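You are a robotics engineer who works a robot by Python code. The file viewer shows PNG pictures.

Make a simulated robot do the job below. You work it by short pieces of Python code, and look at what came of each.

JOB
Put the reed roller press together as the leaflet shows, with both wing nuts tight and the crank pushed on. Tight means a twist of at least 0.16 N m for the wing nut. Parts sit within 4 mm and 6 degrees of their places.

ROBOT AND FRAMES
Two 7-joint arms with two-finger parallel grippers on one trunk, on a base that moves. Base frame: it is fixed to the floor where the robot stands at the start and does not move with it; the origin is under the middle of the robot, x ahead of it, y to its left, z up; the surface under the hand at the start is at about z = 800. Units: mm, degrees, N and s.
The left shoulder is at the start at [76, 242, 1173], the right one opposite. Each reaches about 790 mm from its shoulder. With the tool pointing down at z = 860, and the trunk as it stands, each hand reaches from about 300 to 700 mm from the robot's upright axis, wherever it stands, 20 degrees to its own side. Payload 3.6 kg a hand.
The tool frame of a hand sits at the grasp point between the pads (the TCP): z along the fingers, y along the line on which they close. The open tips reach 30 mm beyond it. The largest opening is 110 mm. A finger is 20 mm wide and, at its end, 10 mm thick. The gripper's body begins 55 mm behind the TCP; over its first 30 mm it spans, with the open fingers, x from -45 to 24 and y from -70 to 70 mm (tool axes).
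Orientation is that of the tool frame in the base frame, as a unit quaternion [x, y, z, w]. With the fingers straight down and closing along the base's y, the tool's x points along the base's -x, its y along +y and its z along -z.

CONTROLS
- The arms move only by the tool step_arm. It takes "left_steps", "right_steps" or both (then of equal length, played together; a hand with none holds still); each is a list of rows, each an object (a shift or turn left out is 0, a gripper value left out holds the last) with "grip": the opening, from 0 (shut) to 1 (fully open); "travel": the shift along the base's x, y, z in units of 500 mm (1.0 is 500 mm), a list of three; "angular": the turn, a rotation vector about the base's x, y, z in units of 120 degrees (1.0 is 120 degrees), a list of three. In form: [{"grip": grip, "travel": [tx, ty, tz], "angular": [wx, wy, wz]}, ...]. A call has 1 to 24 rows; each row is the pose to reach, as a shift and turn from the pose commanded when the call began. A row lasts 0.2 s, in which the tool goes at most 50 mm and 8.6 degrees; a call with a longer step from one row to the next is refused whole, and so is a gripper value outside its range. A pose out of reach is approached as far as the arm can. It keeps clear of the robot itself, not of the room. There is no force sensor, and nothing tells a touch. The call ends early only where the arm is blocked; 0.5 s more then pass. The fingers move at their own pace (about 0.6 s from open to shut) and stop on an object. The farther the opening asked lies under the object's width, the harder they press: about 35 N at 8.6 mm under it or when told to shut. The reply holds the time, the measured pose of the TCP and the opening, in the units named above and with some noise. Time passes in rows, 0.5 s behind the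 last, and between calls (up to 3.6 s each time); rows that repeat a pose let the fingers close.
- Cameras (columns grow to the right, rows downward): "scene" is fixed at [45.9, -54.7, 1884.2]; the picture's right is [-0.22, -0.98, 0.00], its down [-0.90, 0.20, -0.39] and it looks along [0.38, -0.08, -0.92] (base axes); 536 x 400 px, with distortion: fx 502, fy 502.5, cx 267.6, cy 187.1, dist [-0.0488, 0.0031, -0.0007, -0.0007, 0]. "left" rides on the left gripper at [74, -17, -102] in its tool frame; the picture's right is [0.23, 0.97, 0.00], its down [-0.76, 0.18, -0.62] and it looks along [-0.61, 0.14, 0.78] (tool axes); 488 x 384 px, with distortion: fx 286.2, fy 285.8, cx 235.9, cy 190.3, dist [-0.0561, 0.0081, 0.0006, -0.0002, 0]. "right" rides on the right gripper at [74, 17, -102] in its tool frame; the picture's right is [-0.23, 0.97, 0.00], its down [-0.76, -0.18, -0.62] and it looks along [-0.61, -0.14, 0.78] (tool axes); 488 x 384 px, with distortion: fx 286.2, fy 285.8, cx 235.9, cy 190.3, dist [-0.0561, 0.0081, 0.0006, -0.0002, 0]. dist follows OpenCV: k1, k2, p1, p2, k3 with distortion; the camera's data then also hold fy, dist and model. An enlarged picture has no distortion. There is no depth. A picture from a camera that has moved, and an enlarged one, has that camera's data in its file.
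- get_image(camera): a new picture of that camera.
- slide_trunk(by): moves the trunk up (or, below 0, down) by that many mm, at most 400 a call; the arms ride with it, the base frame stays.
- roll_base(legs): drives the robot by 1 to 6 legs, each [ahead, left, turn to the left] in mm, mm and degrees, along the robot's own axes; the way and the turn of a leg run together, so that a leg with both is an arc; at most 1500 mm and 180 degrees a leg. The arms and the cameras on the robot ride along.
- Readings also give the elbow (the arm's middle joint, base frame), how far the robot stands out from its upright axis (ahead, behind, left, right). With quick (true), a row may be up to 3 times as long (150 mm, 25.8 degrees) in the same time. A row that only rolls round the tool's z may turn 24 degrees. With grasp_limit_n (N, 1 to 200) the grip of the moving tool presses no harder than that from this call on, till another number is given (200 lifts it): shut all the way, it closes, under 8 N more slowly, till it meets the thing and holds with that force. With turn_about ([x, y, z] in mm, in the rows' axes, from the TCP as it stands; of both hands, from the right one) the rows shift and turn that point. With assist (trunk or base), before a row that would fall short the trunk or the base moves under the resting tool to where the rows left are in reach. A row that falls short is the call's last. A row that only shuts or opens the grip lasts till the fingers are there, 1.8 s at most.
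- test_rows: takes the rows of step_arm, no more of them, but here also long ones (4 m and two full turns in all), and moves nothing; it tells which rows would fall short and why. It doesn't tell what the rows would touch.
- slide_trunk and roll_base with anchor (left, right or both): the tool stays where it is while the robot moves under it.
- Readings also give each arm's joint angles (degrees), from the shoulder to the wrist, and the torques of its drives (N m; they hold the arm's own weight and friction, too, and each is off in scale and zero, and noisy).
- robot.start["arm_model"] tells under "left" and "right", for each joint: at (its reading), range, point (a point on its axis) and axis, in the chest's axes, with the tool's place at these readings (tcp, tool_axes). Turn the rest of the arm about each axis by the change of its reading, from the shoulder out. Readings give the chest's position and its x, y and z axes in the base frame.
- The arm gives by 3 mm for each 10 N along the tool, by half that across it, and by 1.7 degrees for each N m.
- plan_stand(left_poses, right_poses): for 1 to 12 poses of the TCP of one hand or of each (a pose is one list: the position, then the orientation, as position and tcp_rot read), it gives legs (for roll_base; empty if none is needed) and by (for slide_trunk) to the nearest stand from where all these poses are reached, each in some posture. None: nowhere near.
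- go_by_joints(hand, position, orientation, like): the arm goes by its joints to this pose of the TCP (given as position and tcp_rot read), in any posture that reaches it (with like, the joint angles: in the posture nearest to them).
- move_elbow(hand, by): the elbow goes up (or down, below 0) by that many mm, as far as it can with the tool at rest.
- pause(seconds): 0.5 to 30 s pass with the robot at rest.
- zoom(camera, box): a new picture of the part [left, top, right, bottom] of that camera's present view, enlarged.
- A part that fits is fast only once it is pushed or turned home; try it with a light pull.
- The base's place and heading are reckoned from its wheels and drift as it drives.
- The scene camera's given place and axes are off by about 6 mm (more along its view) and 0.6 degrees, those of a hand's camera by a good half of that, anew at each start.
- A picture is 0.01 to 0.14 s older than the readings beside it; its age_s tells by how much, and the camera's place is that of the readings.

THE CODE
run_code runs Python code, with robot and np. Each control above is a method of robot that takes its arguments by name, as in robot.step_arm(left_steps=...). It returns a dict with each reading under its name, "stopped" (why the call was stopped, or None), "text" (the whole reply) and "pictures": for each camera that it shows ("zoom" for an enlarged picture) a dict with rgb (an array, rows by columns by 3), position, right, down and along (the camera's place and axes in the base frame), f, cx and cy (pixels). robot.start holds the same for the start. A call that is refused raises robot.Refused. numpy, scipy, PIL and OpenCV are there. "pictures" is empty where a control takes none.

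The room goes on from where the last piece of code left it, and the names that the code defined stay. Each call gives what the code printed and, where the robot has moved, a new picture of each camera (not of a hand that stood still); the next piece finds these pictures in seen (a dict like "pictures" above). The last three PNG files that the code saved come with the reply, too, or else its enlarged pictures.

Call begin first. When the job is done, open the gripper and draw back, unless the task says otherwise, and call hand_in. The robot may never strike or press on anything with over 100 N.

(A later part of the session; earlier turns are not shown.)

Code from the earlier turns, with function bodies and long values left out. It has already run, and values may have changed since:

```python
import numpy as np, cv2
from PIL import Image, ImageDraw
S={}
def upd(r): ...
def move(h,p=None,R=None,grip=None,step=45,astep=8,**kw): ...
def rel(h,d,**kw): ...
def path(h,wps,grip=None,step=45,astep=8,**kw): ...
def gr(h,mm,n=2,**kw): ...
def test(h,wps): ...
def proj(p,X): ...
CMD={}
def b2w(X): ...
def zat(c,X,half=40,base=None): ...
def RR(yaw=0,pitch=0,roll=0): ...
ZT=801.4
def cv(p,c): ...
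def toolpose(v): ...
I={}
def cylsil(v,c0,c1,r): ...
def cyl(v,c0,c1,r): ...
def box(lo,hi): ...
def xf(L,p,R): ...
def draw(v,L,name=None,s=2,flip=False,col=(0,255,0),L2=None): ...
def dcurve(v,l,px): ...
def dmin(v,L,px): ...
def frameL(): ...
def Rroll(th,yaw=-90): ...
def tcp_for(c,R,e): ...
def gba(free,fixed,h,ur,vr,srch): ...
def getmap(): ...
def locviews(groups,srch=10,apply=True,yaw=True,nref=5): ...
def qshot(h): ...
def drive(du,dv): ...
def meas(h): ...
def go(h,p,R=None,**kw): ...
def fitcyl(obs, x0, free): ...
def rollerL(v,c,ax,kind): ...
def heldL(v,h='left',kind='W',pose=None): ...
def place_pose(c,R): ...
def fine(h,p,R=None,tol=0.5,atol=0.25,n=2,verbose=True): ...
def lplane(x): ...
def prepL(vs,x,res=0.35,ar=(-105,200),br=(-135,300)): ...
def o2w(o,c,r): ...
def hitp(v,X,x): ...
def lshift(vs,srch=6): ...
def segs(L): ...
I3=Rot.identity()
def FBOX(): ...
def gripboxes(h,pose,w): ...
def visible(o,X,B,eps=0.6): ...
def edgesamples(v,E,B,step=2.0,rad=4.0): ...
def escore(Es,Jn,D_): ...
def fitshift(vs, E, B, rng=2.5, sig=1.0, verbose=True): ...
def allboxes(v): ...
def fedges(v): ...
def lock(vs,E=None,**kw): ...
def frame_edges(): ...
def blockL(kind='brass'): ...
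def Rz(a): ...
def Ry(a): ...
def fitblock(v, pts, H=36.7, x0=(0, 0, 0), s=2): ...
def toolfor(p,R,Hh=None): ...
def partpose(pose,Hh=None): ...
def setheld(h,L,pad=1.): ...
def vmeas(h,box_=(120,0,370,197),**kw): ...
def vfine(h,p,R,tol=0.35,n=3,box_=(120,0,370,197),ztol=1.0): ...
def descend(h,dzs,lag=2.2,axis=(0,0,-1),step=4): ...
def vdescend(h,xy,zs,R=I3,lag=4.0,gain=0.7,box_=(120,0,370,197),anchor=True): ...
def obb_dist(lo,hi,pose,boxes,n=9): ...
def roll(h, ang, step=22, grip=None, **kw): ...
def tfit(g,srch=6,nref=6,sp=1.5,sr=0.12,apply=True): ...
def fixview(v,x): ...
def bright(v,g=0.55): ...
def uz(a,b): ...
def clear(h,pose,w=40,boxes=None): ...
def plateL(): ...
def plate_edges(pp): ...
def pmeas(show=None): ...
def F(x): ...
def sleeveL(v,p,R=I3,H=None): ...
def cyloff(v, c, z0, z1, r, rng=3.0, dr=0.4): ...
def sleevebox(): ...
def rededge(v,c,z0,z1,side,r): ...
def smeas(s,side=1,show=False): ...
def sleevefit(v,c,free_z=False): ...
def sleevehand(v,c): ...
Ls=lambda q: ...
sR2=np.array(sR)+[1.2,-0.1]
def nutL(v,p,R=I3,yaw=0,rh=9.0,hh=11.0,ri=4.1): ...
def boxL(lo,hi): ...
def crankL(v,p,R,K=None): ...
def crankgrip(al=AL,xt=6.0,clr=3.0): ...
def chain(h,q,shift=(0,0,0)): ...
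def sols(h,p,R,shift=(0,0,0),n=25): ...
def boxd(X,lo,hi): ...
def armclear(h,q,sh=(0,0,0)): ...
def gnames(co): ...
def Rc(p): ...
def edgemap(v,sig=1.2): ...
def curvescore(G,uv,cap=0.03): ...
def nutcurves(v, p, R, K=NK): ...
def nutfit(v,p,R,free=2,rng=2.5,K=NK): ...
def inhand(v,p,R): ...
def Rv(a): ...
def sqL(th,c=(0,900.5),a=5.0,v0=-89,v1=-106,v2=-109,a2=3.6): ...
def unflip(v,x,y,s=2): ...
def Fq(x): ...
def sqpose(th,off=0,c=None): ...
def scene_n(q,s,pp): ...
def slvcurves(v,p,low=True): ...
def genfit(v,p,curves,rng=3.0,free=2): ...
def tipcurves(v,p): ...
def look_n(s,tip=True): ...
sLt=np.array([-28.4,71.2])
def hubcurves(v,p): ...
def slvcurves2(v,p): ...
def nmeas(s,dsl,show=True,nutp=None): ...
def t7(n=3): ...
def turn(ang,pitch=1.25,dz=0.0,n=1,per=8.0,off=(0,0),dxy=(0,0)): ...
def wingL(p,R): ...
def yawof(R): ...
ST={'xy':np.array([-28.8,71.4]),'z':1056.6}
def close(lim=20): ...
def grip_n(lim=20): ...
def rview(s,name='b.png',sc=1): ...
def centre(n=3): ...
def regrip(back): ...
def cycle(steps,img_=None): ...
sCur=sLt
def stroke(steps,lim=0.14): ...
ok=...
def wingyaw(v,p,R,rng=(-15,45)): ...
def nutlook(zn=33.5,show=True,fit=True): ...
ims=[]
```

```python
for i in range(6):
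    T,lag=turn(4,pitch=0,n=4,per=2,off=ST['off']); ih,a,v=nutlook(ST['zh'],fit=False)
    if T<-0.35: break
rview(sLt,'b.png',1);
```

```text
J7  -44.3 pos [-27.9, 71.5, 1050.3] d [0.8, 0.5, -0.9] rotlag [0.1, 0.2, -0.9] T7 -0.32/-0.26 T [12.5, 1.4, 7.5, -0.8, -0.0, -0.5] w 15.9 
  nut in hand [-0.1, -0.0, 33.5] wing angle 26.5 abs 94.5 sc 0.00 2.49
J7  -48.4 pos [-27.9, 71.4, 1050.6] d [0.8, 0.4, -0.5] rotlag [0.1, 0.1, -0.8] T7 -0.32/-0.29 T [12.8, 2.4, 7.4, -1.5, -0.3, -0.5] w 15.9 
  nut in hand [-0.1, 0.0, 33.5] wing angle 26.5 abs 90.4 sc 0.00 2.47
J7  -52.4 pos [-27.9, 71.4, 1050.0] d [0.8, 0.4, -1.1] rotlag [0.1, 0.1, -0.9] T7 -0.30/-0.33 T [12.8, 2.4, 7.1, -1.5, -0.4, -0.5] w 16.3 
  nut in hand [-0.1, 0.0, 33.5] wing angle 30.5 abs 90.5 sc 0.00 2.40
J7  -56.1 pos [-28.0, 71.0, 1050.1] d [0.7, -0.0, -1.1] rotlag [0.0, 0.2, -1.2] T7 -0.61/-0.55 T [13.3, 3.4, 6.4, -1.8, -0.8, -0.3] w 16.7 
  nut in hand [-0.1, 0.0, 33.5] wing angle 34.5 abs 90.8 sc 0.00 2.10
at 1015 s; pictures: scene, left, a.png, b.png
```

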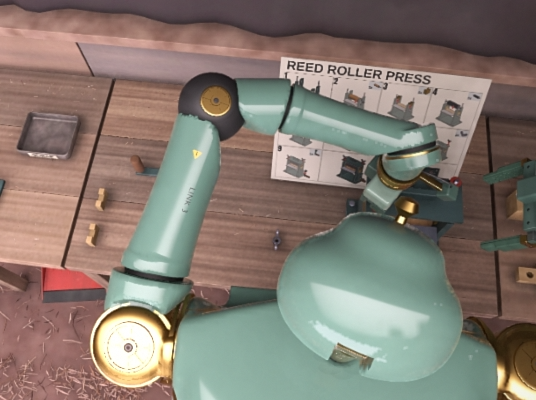

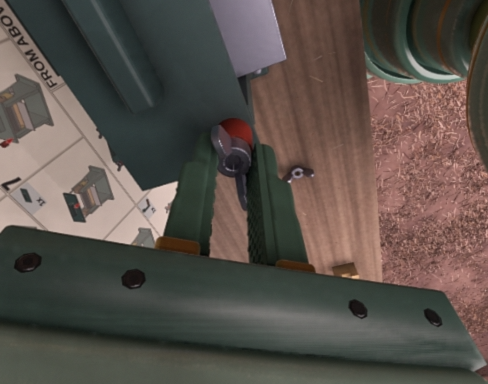

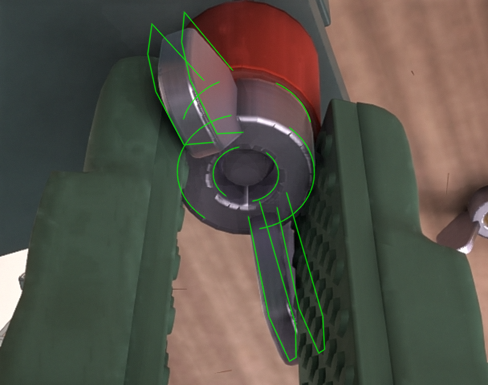

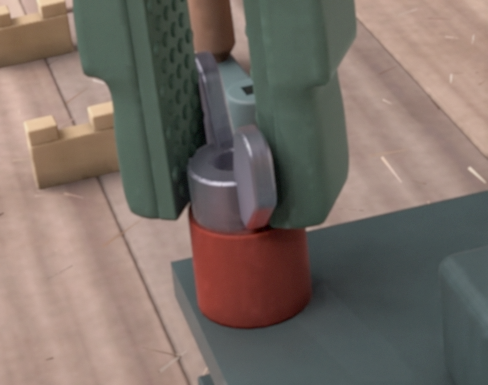

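```python
gr('left',42,n=3); print(t7(3).round(2)); pm,Rm=meas('left'); CMD['left']=(pm,Rm)
rel('left',[0,0,45],step=10); upd(robot.pause(seconds=0.5))
z=rview(sLt,'b.png',2); I['nutL_done']=z
v=zat('left',[sLt[0],sLt[1],1025],55); Image.fromarray(v['rgb']).save('a.png'); print(ST['tot'])
```

```text
left pos [ -26.7   72.  1049.2] err [ 2.   1.  -1.9] rot err [-0.3  0.   0.1] w 41.2 J [ 115.1   -6.5 -102.9   93.3  -98.2   89.   -57.2]
[13.7  2.4  8.  -1.7 -0.  -0.1 -0. ]
left pos [ -29.3   70.7 1094.3] err [-2.4 -1.7 -0.3] rot err [0.  0.1 0. ] w 41.2 J [119.9  -5.9 -99.6  91.9 -95.   93.4 -60.8]
1443.5
at 1019 s; pictures: scene, left, b.png, a.png
```

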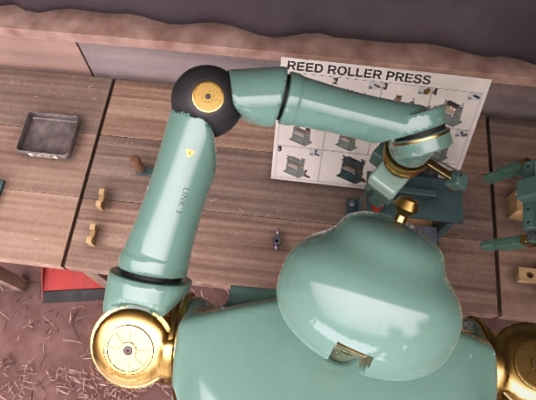

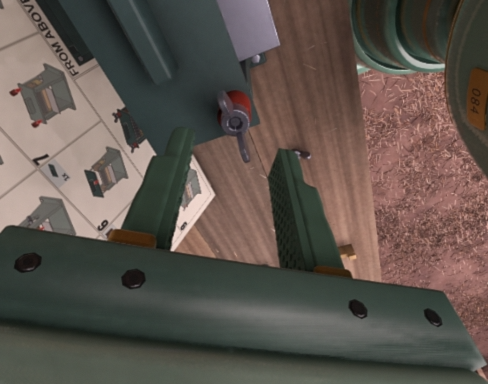

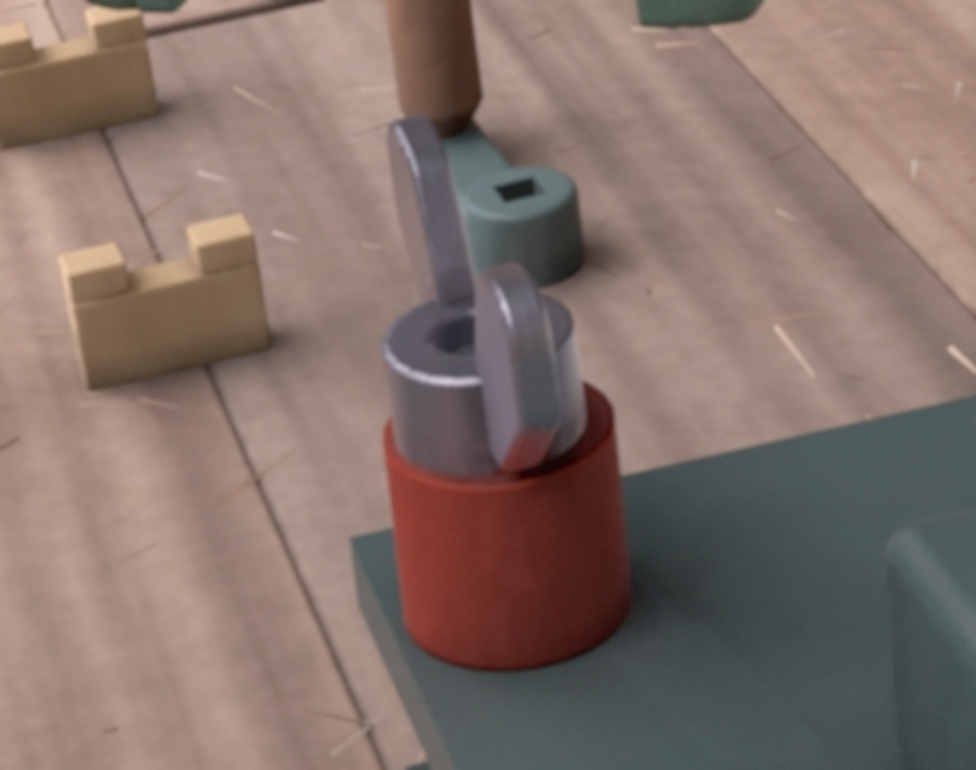

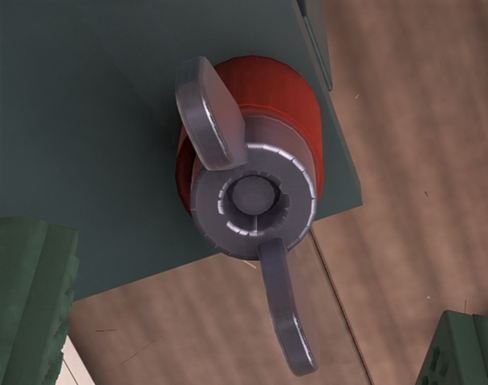

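```python
w2=np.array([-55,256,ZT]); Rn=RR(180)
path('left',[((-35,130,1100),RR(110)),((-50,240,1050),Rn),(w2+[0,0,100],Rn),(w2+[0,0,70],Rn)],grip=36/110)
upd(robot.pause(seconds=0.7)); v=zat('left',w2+[0,0,10],62); q1,s1=nutfit(v,w2,I3,rng=7); a,s2=wingyaw(v,q1,Rz(180),(-15,15)); print(q1,s1,a,s2)
draw(v,wingL(q1,Rz(a))+nutcurves(v,q1,I3),'a.png',s=2)
```

```text
left pos [-60.6 255.  872.1] err [-5.6 -1.   0.7] rot err [ 0.3  0.3 -0.1] w 35.6 J [  92.1   23.9 -116.3  120.7 -132.3   81.3   76.4]
[-56.7 254.5 801.4] 2.850620355975557 -0.5 1.991621194571462
at 1025 s; pictures: scene, left, a.png
```

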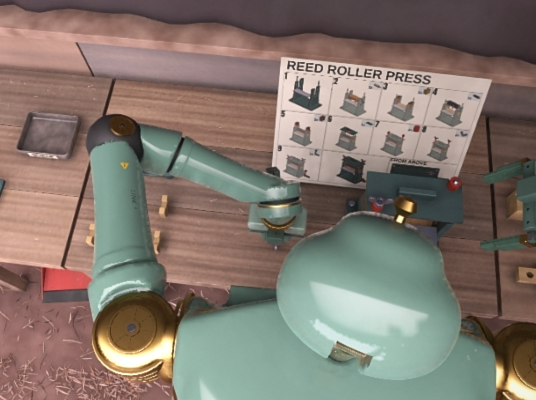

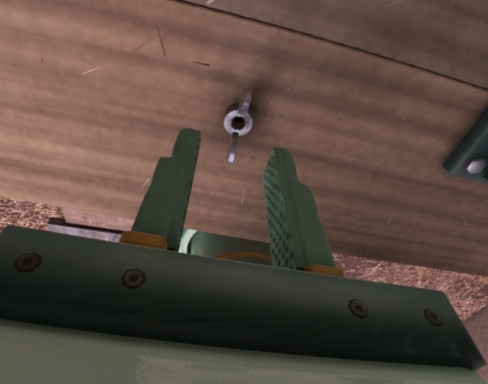

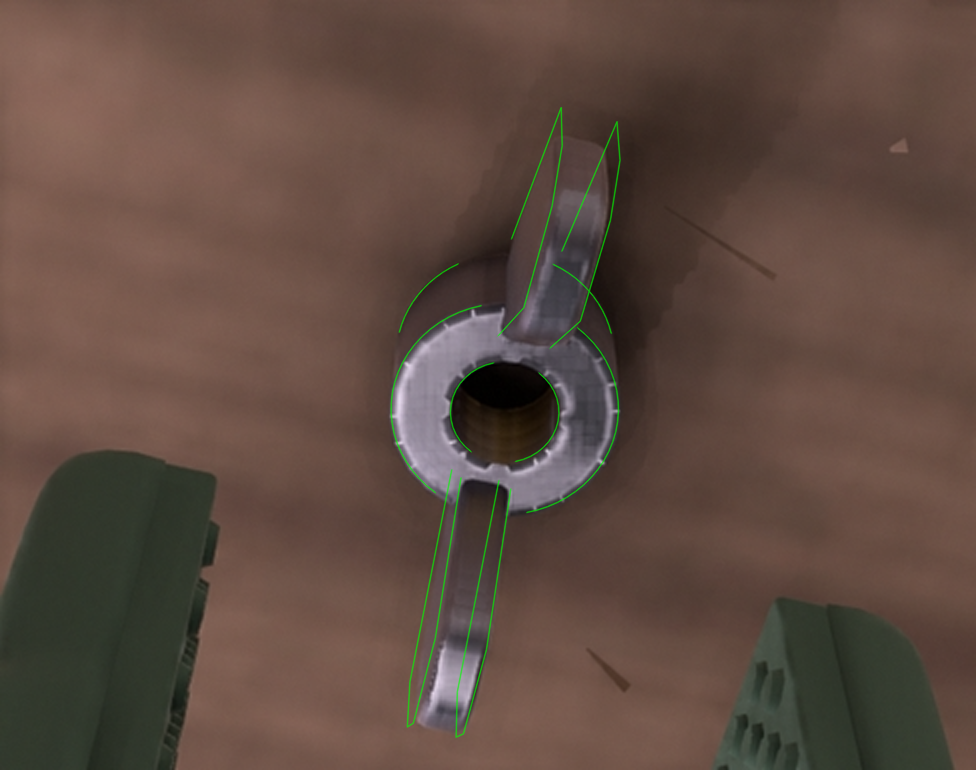

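```python
move('left',q1+[0,0,42],Rn,step=12,verbose=False); fine('left',q1+[0,0,37],Rn,n=2)
q2=q1.copy()
for i in range(5):
    upd(robot.pause(seconds=0.6)); v=zat('left',q2+[0,0,8],42); q2,s2=nutfit(v,np.r_[q2[:2],ZT],I3,rng=2); qf,sf=nutfit(v,q2,I3,3,0.5)
    zb_=0.5*(qf[2]-1.6)+0.5*(ZT-0.8); d_=q2-v['position']; qt=q2+d_*(zb_-q2[2])/d_[2]; ih=inhand(v,qt,None); print('free z %.1f'%qf[2],ih.round(2).tolist(),s2)
    if np.abs(ih[:2]).max()<0.6 and abs(ih[2]-32.8)<0.7: break
    rel('left',toolpose(v)[1].apply(ih-[0,0,32.8])*(0.8 if i==0 else 0.55),verbose=False)
gr('left',22,n=2); gr('left',0,n=3); upd(robot.pause(seconds=0.5))
v=zat('left',q2+[0,0,8],42); q3,s3=nutfit(v,qt,I3,rng=1.0); ih2=inhand(v,q3,None); print('gripped',ih2,s3)
H_={'p':np.array([ih2[0],-0.2,ih2[2]]),'R':RR(0).inv()}
rel('left',[0,0,50],step=15); upd(robot.pause(seconds=0.5))
pp=partpose(meas('left')); v=zat('left',pp[0]+[0,0,8],42); I['t11']=v
draw(v,nutL(v,*pp,0,rh=8.8,hh=10),'a.png')
```

```text
left fine [-57.4 255.5 839. ] left err [-0.7  1.   0.6] [-0.11, -0.27, -0.16] n 2 w 35.6
free z 802.1 [0.21, 0.29, 38.55] 2.4541999031951054
free z 802.3 [0.29, 0.0, 33.85] 2.4851444000341982
free z 802.2 [-0.07, -0.09, 33.49] 2.4648498761942745
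left pos [-56.5 252.5 833. ] err [ 0.5 -2.8 -0.9] rot err [0.1 0.  0. ] w 21.7 J [  87.2   22.6 -118.2  115.8 -136.2   78.4   76.8]
left pos [-57.  252.2 833.1] err [ 0.1 -3.1 -0.8] rot err [0.1 0.  0. ] w 16.8 J [  87.2   22.5 -118.2  115.9 -136.2   78.5   76.8]
gripped [-0.4 -0.2 33.6] 2.097384098088364
left pos [-54.6 251.9 881.4] err [ 2.4 -3.4 -2.5] rot err [0.1 0.  0. ] w 16.8 J [  93.    23.6 -115.8  120.6 -131.5   81.5   76.2]
at 1037 s; pictures: scene, left, a.png
```

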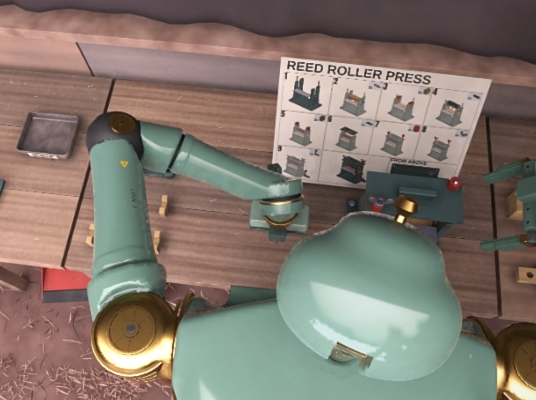

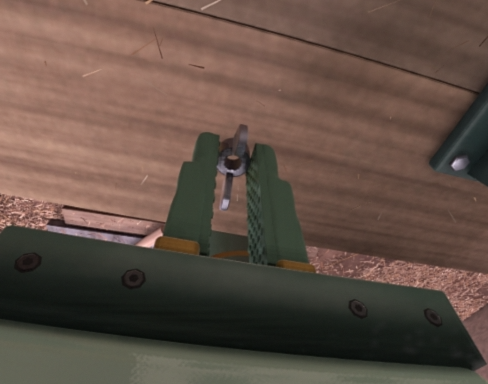

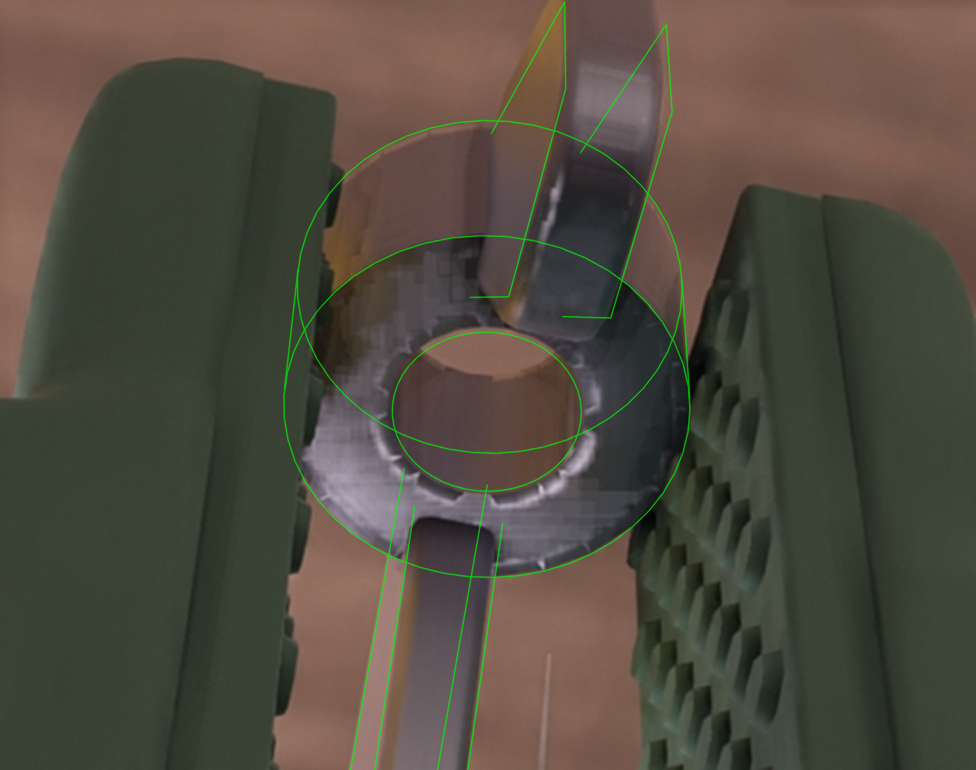

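```python
path('left',[((-45,255,1000),RR(180)),((20,290,1110),RR(180))])
move('right',(-66,-92,1160),RR(85,28))
drive(-52,0)
drive(0,-158)
ga,gb=qshot('left'),qshot('right'); locviews([ga,gb])
print('base',b2w(np.r_[S['robot x, y, heading'][:2],0]), meas('left')[0], meas('right')[0])
Image.fromarray(np.zeros((4,4,3),np.uint8)).save('a.png')
```

```text
left pos [  19.8  288.6 1107.6] err [-0.2 -1.4 -2.4] rot err [ 0.  -0.1 -0.1] w 16.8 J [ 119.5   32.7 -101.2  113.1 -103.5  101.3   44.4]
right pos [ -64.2  -95.6 1157.8] err [ 1.8 -3.6 -2.2] rot err [-0.1 -0.2 -0.3] w 110.0 J [ 97.1  85.8 -65.2 133.8 -88.8 100.9 117.9]
base [-443.4  165.8    0. ] -18.0
base [-440.8    4.4    0. ] -17.8
matches 178 median shift [0.18, 3.06, 0.0]
matches 123 median shift [0.59, 3.75, 0.0]
fix [0.31, 3.1, 0.03] at [-86.7 138.6 801.4] inl 223 / 301 med 0.3
base [-440.5    7.3    0. ] [ -33.4  132.2 1107.5] [-117.1 -252.1 1157.5]
at 1046 s; pictures: scene, right, left
```

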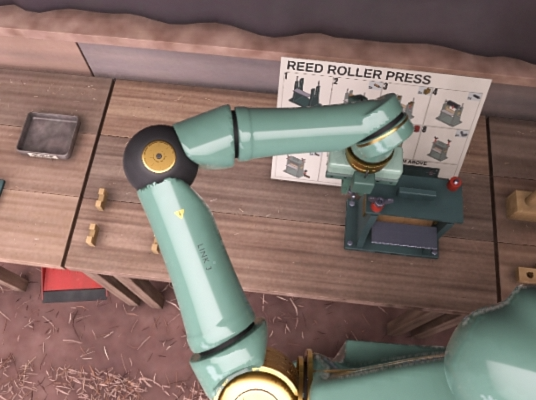

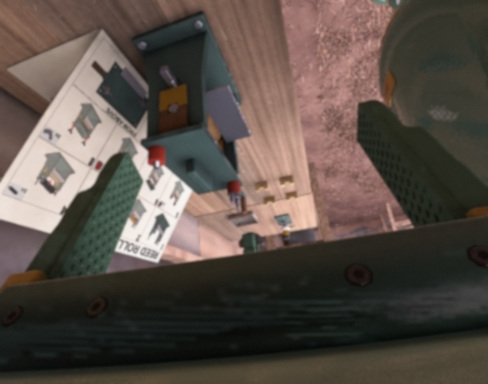

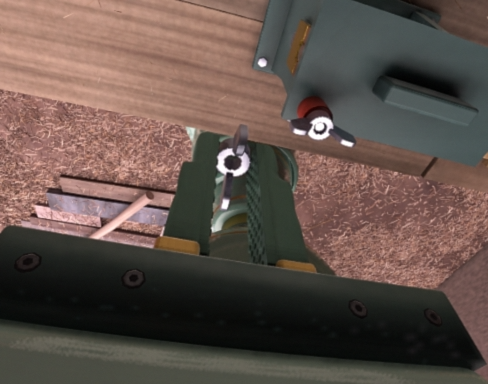

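```python
pt,Rt=toolfor(np.r_[sR2,1025+30],Rz(270)); print(pt)
po=np.array([-12,-250,1135.]); Ro=RR(82,30); print(clear('right',(po,Ro),110))
move('right',po,Ro)
path('left',[((0,20,1110),RR(200)),(pt+[0,0,10],RR(250)),(pt,Rt)]); fine('left',pt,Rt,n=1)
print(test('left',[(pt-[0,0,36],Rt),(pt-[0,0,36],RR(180)),(pt-[0,0,36],RR(90)),(pt-[0,0,36],RR(0))])['text'])
v=zat('left',[sR2[0],sR2[1],1018],50); z=zat('right',[sR2[0],sR2[1],1035],55); I['nl2']=v; I['nr2']=z
pp=partpose(toolpose(v)); draw(v,scene_n(v,sR2,pp),'a.png'); draw(bright(z,0.7),scene_n(z,sR2,pp),'b.png',flip=True)
```

```text
[  31.2  -72.  1088.6]
{'rail': 80.1, 'motor': 123.3, 'body': 92.6, 'cam': 117.7, 'fing': 161.8, 'fing2': 75.0, 'wrist': 130.0}
right pos [ -14.2 -248.1 1136.2] err [-2.2  1.9  1.2] rot err [-0.4  0.2  0. ] w 110.0 J [ 92.5  72.2 -68.4 115.2 -96.5  98.8 114.3]
left pos [  31.   -71.2 1092.1] err [-0.2  0.7  3.5] rot err [ 0.1  0.3 -0.1] w 16.8 J [ 110.3   -7.1  -96.4   67.4 -108.1  106.4  127.8]
left fine [  32.1  -71.3 1088.1] left err [ 0.9  0.7 -0.5] [0.04, -0.19, 0.32] n 1 w 16.8
left hand would fall short: row 3, 4 (row 3: joint 5, 7 at its end (1 is at the shoulder); short by 1.0 mm and 116.0 degrees; another posture of the arm reaches the last pose; with assist the robot looks for a place from which the rows are in reach)
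left hand would fall short: row 3, 4 (row 3: joint 5, 7 at its end (1 is at the shoulder); short by 1.0 mm and 116.0 degrees; another posture of the arm reaches the last pose; with assist the robot looks for a place from which the rows are in reach)
at 1052 s; pictures: scene, right, left, a.png, b.png
```

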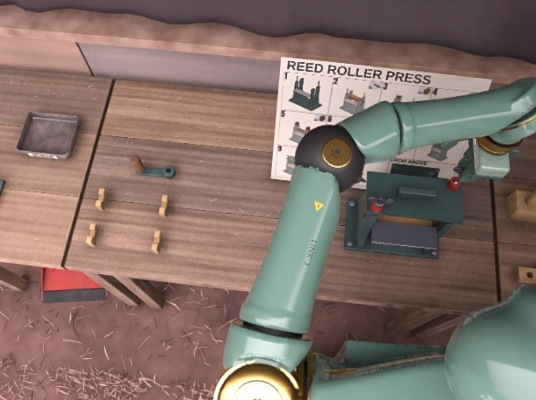

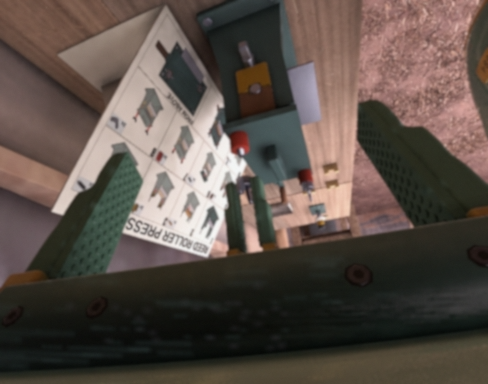

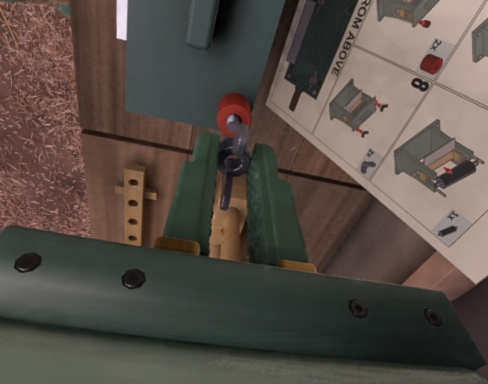

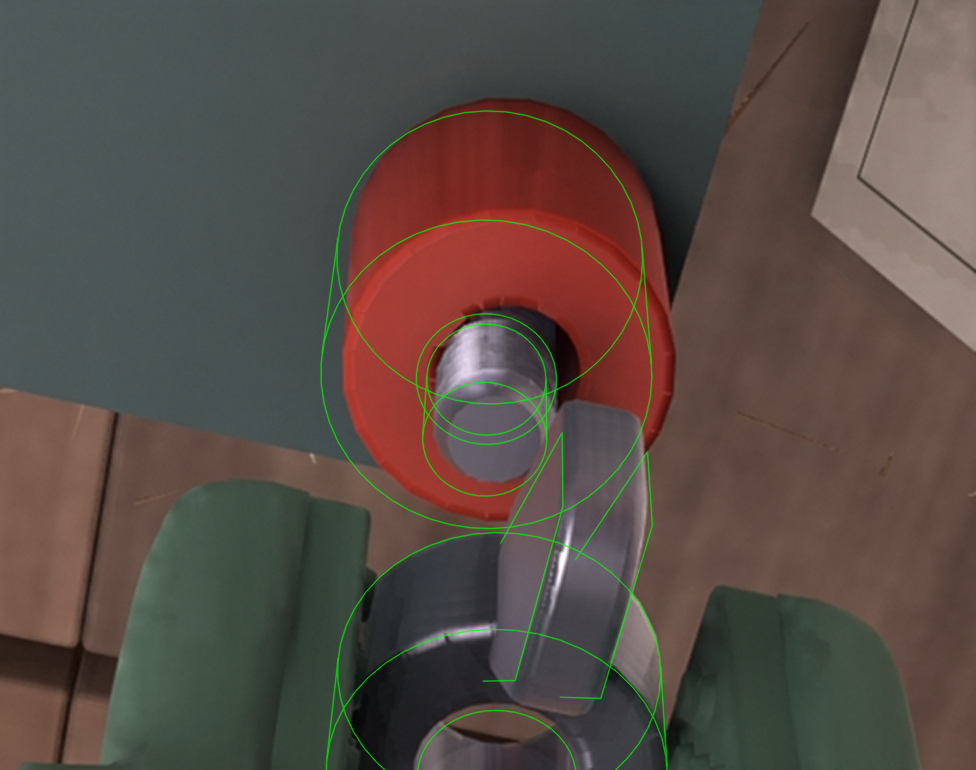

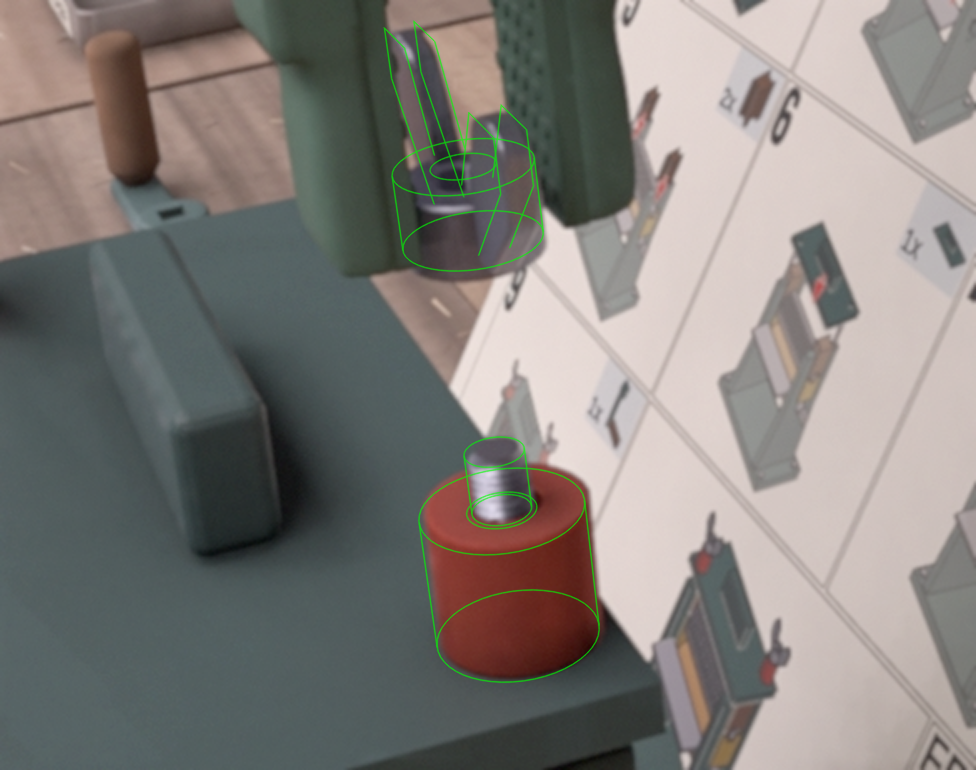

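```python
sRt=np.array([31.3,-72.3]); dsr=np.array([0.65,0.3,-0.5])
rel('left',[-0.5,-0.3,-20],step=8,verbose=False)
e=nmeas(sRt,dsr)
for i in range(5):
    tgt=3.0 if i==0 else 2.0
    rel('left',np.r_[-e[:2]*(0.6 if i==0 else 0.45),(tgt-e[2])*0.8],verbose=False)
    e=nmeas(sRt,dsr)
    if np.linalg.norm(e[:2])<0.5 and e[2]<3.2: break
```

```text
read [-0.93, -0.71, 8.33] seen [-0.43, -1.36, 7.41] res [-0.03, -0.01, -0.03, 0.01] sc 2.35 2.78 2.47 T [16.48, 1.14, 7.74, -0.8, 0.01, -0.09, -0.02]
read [-0.05, -0.04, 5.17] seen [0.07, -0.57, 4.83] res [-0.02, -0.01, -0.02, 0.0] sc 2.43 2.82 2.44 T [15.92, 1.28, 7.81, -0.81, -0.01, -0.18, 0.01]
read [-0.92, 1.08, 2.17] seen [-0.02, 0.31, 1.16] res [-0.17, -0.08, -0.19, 0.04] sc 2.29 2.87 2.55 T [16.24, 1.37, 7.86, -1.1, 0.01, -0.09, -0.05]
at 1056 s; pictures: scene, left, a.png, b.png
```

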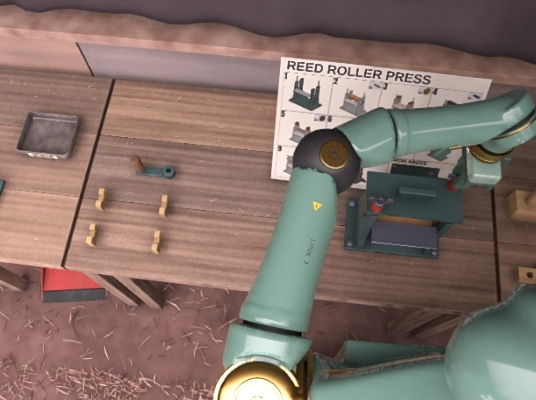

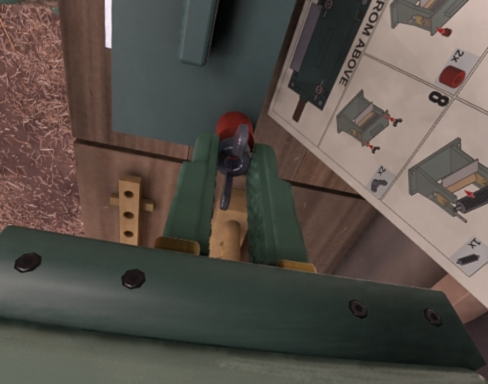

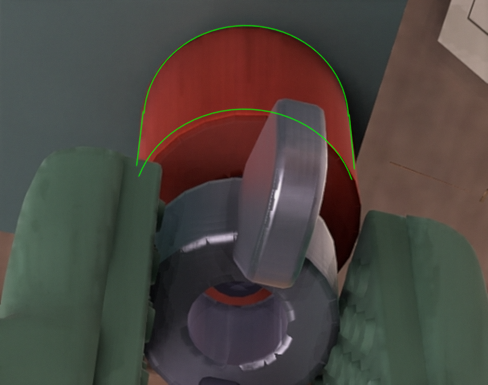

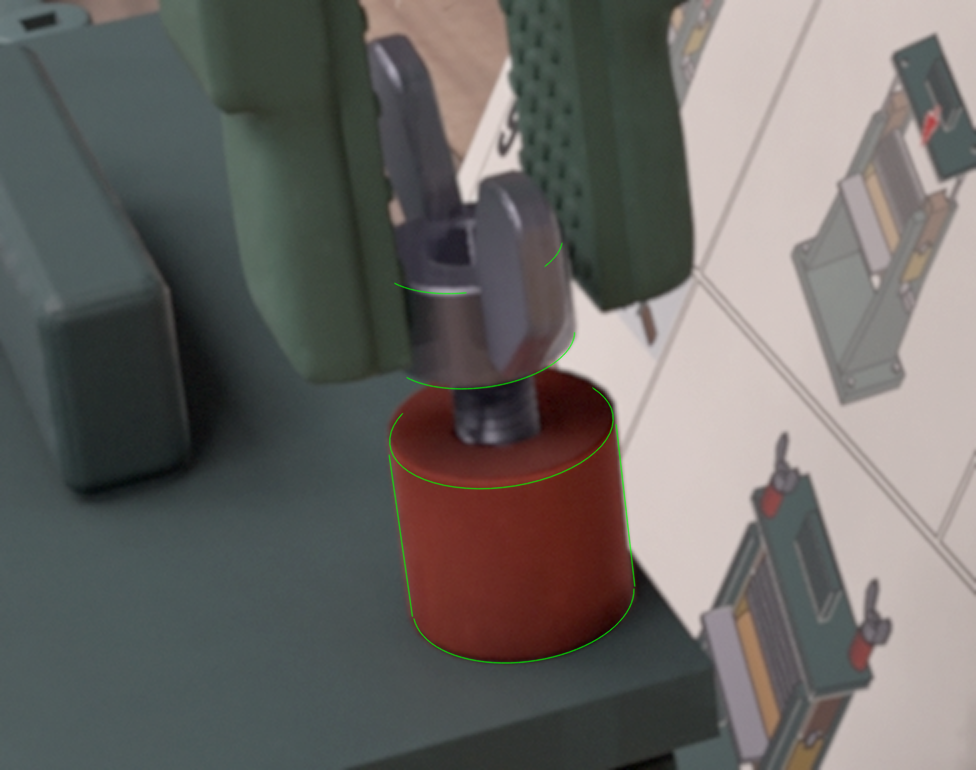

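```python
lag0=(meas('left')[0]-CMD['left'][0])[2]; zs=[]
for i in range(5):
    rel('left',np.r_[-e[:2]*0.3,-1.3],verbose=False); e=nmeas(sRt,dsr); lag=(meas('left')[0]-CMD['left'][0])[2]; print('   cmd',CMD['left'][0],'read',meas('left')[0], 'lag %.2f'%lag, 'lag0 %.2f'%lag0)
    zs.append(e[2])
    if e[2]<-1.5 and len(zs)>1 and abs(zs[-1]-zs[-2])<0.25: break
    if lag>2.2: break
```

```text
read [-0.96, 1.49, 0.42] seen [-0.41, 0.77, 0.6] res [0.02, 0.01, 0.02, -0.0] sc 2.39 2.90 2.66 T [16.12, 1.04, 7.65, -0.52, -0.04, -0.1, -0.06]
   cmd [  31.8  -70.6 1061. ] read [  30.4  -70.4 1059. ] lag -1.96 lag0 -1.50
read [0.32, 0.78, -0.54] seen [0.23, -0.07, -1.76] res [-0.04, -0.02, -0.04, 0.01] sc 2.31 2.92 2.97 T [16.86, 0.45, 8.52, -1.02, 0.01, -0.37, 0.0]
   cmd [  32.   -70.8 1059.7] read [  31.7  -71.2 1058. ] lag -1.62 lag0 -1.50
read [0.4, 0.75, -0.55] seen [0.18, -0.06, -1.78] res [-0.06, -0.03, -0.06, 0.01] sc 2.32 2.96 2.97 T [15.19, 0.14, 7.33, -0.5, 0.35, 0.01, -0.07]
   cmd [  31.9  -70.8 1058.4] read [  31.8  -71.2 1058. ] lag -0.33 lag0 -1.50
at 1060 s; pictures: scene, a.png, b.png
```

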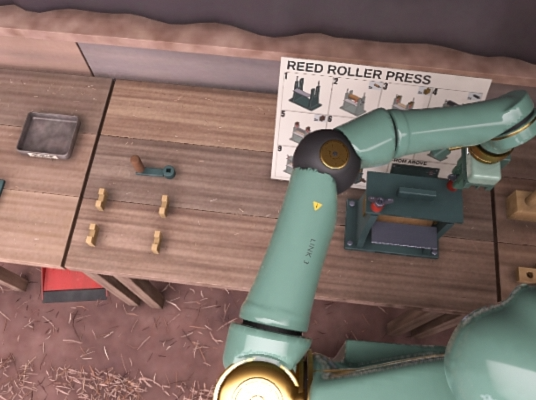

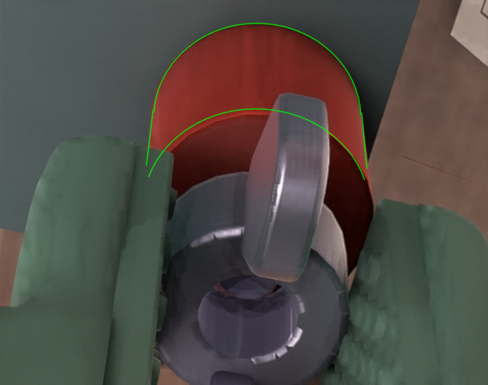

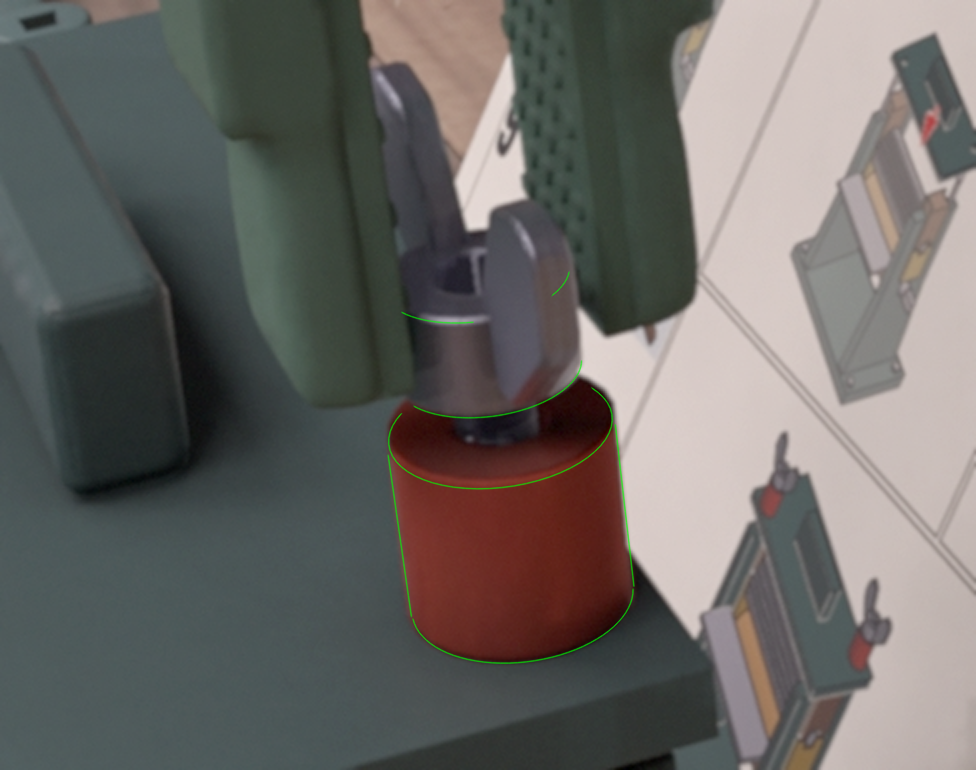

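```python
ST={'xy':np.array([31.7,-71.7]),'zn':1058.0-33.6,'tot':0,'off':np.array([-0.6,0]),'T0':-0.04,'zh':33.6,'a0':0.0}; sCur=sRt
ih,a,v=nutlook(33.6); ST['a0']=a
rel('left',[0,0,-0.3],verbose=False)
ok=stroke([45,45,45,45],lim=0.2); rview(sRt,'c.png',2)
if ok: ok=stroke([45,45],lim=0.2)
ih,a,v=nutlook(33.6); rview(sRt,'b.png',2);
```

```text
nut in hand [-0.7, -0.2, 33.6] wing angle 1.5 abs -88.2 sc 2.19 2.09
J7   86.8 pos [32.8, -71.2, 1058.5] d [0.5, -0.3, 0.6] rotlag [-0.2, 0.2, 0.2] T7 -0.08/-0.07 T [13.7, -0.7, 6.9, 0.2, 0.8, 0.4] w 16.8 
J7   42.4 pos [32.1, -72.6, 1057.0] d [-0.5, -1.2, -0.7] rotlag [0.0, 0.2, 0.1] T7 -0.03/-0.02 T [13.9, 0.2, 7.3, 0.2, 0.9, 0.3] w 16.8 
J7   -2.3 pos [32.3, -73.8, 1056.9] d [-0.0, -1.9, -0.7] rotlag [0.2, 0.4, 0.4] T7 -0.05/-0.06 T [13.5, 0.2, 7.0, 0.4, 0.8, 0.3] w 16.8 
J7  -47.1 pos [32.2, -72.9, 1057.0] d [0.3, -1.0, -0.4] rotlag [0.1, 0.1, 0.2] T7 0.00/-0.03 T [14.6, 1.7, 6.7, -1.0, 0.3, 0.4] w 16.8 
J7  -92.2 pos [31.3, -73.4, 1057.2] d [-0.2, -1.5, -0.1] rotlag [0.1, 0.1, 0.4] T7 -0.06/-0.06 T [14.2, 1.8, 6.5, -1.5, -0.0, -0.2] w 16.6 
J7 -136.8 pos [30.1, -72.1, 1056.8] d [-1.2, -0.7, -0.3] rotlag [0.2, 0.0, 0.3] T7 -0.05/-0.05 T [13.5, 1.1, 5.8, -1.6, 0.1, -0.3] w 16.6 
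  nut in hand [-0.7, -0.2, 33.6] wing angle 4.5 abs 4.5 sc 2.22 2.62
at 1072 s; pictures: scene, left, c.png, a.png, b.png
```

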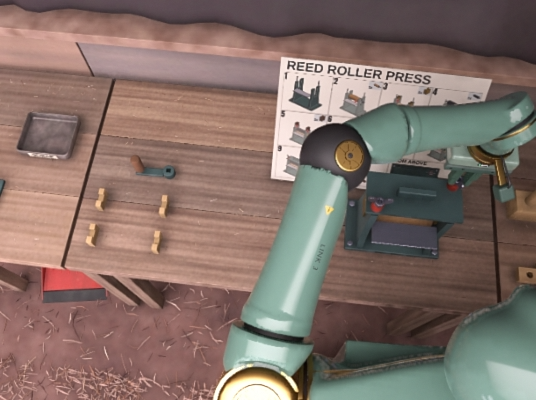

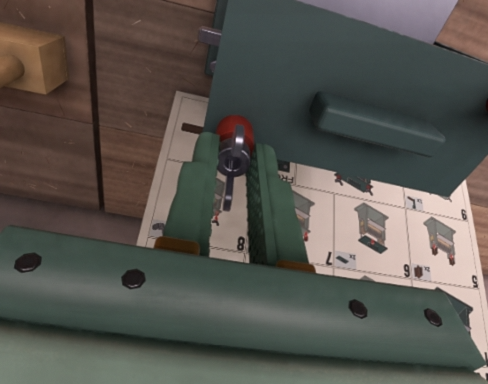

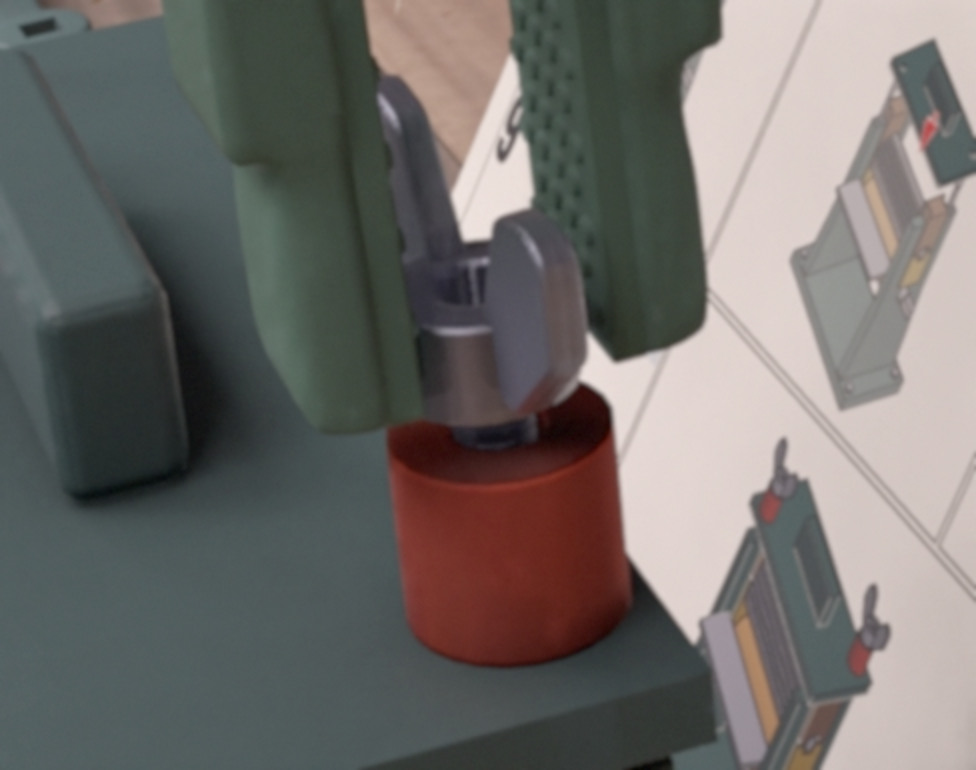

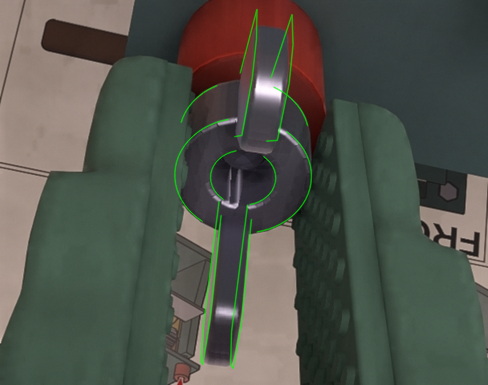

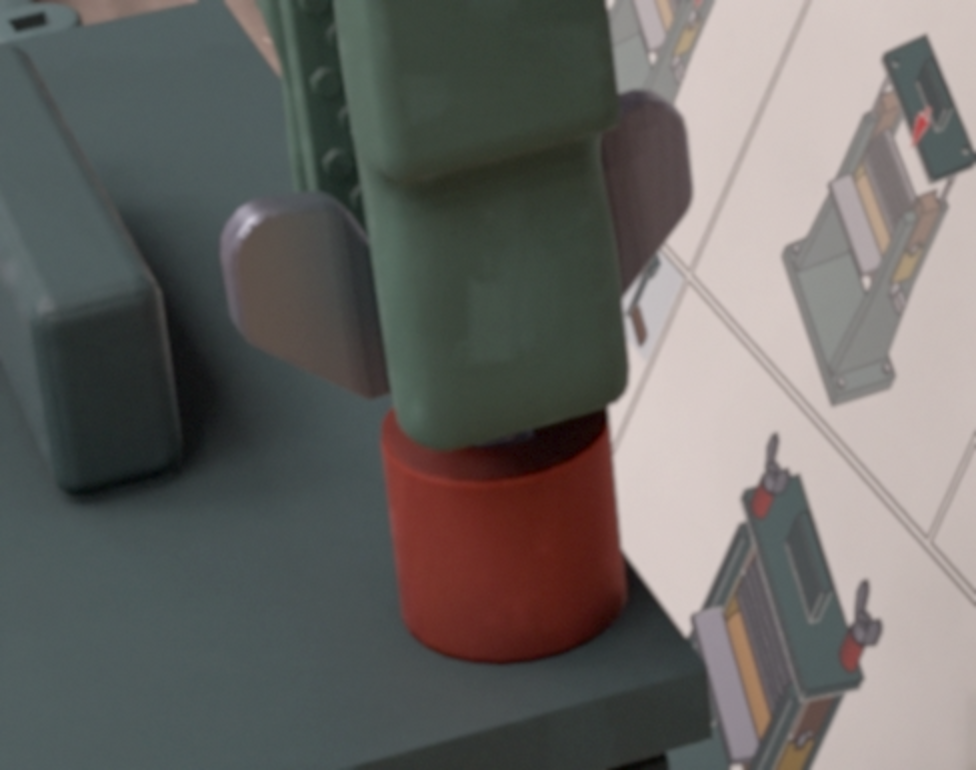

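```python
p0=meas('left')[0]; T0=t7(2)
rel('left',[0,0,3.5],verbose=False); T1=t7(2); p1=meas('left')[0]
print(p0,p1,(T1-T0).round(1))
rel('left',[0,0,-2.0],verbose=False)
if p1[2]-p0[2]<1.0:
    ST['xy']=np.array([31.8,-72.4]); ST['zn']=1056.8-34.0; ZH=33.0
    ok=cycle([47,47],'c.png')
    if ok: ok=cycle([60,60,60],'b.png')
```

```text
[  30.1  -72.1 1056.8] [  29.9  -72.2 1056.9] [ 4.6  1.4  2.7 -2.  -0.3 -0.3  0. ]
  nut in hand [-0.7, -0.2, 33.6] wing angle 4.5 abs 4.7 sc 2.21 2.59
left pos [  30.6  -73.5 1056.5] err [-0.7 -2.1 -2.1] rot err [-0.2  0.  -0.2] w 35.9 J [ 113.8   -8.6 -108.1   68.9  -94.2   92.6 -136.9]
  nut in hand [0.2, 0.2, 34.1] wing angle 1.0 abs -174.5 sc 2.52 1.92
  nut in hand [0.2, 0.2, 34.1] wing angle 0.5 abs -175.0 sc 2.54 1.92
  nut in hand [-0.0, 0.8, 33.4] wing angle 0.5 abs -174.9 sc 2.53 1.90
left pos [  31.3  -72.8 1055.2] err [-0.1 -0.1 -0.4] rot err [-0.   0.2  0. ] w 20.8 J [ 110.    -7.7 -103.9   68.6 -101.    96.6   46.8]
left pos [  31.7  -73.2 1055.1] err [ 0.3 -0.5 -0.5] rot err [-0.   0.2 -0.1] w 17.0 J [ 110.    -7.8 -103.9   68.3 -101.    96.6   46.6]
  nut in hand [1.0, -0.3, 32.9] wing angle -0.5 abs -176.0 sc 2.47 2.16
T7 zero -0.02 w 17.0
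J7    0.5 pos [31.9, -72.2, 1055.8] d [-0.4, -0.2, 0.3] rotlag [0.0, 0.3, -0.2] T7 -0.06/-0.01 T [14.6, 2.8, 5.9, -0.9, 0.1, 0.7] w 17.0 
J7  -46.8 pos [32.1, -72.3, 1055.7] d [-0.9, -0.6, 0.3] rotlag [0.1, 0.1, -0.0] T7 -0.05/-0.08 T [17.9, 4.0, 7.8, -2.9, -0.4, -0.0] w 17.0 
  nut in hand [0.7, -0.3, 32.9] wing angle 0.5 abs 91.0 sc 2.20 1.98
slip 1.0 tot 361
  nut in hand [0.7, -0.3, 32.9] wing angle 0.5 abs 91.0 sc 2.19 1.98
left pos [  31.4  -71.7 1058.4] err [-1.6 -0.1  3. ] rot err [-0.2 -0.1  0.4] w 35.4 J [ 112.2   -8.2 -106.8   68.5  -96.4   93.8  -46.8]
  nut in hand [0.4, -0.4, 34.6] wing angle -0.5 abs -89.6 sc 2.36 2.13
  nut in hand [1.0, 0.1, 33.8] wing angle -0.5 abs -89.6 sc 2.39 2.20
  nut in hand [0.5, 0.5, 31.8] wing angle -0.5 abs -89.6 sc 2.41 2.19
  nut in hand [-0.4, -0.8, 32.4] wing angle -0.5 abs -89.6 sc 2.43 2.12
left pos [  32.1  -72.1 1054.1] err [ 1.1 -0.2 -2.2] rot err [ 0.1  0.  -0. ] w 20.9 J [ 108.6   -7.3 -101.6   68.7 -104.5   98.8  132.7]
left pos [  32.   -72.2 1054.3] err [ 1.  -0.2 -2. ] rot err [ 0.   0.2 -0. ] w 16.4 J [ 108.6   -7.4 -101.6   68.5 -104.4   98.9  132.6]
  nut in hand [0.0, -0.0, 32.2] wing angle -0.5 abs -89.6 sc 2.07 2.07
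T7 zero -0.01 w 16.4
J7   73.2 pos [31.9, -72.8, 1054.6] d [0.1, -0.9, 0.1] rotlag [-0.1, -0.0, -0.1] T7 -0.03/0.04 T [19.0, 1.4, 10.1, -2.1, 0.0, -0.3] w 16.4 
J7   13.1 pos [32.2, -71.9, 1053.9] d [0.3, 0.0, -0.4] rotlag [-0.3, -0.0, 0.3] T7 -0.08/-0.04 T [18.7, 4.2, 8.4, -2.5, -0.1, 0.6] w 16.4 
J7  -46.5 pos [33.4, -72.8, 1054.2] d [1.5, -0.9, 0.1] rotlag [-0.1, 0.2, 0.1] T7 -0.08/-0.05 T [18.0, 4.7, 7.0, -2.4, -0.3, 0.9] w 16.4 
  nut in hand [0.1, -0.1, 32.2] wing angle 0.5 abs 91.3 sc 2.17 2.06
slip 1.0 tot 540
at 1118 s; pictures: scene, left, c.png, a.png, b.png
```

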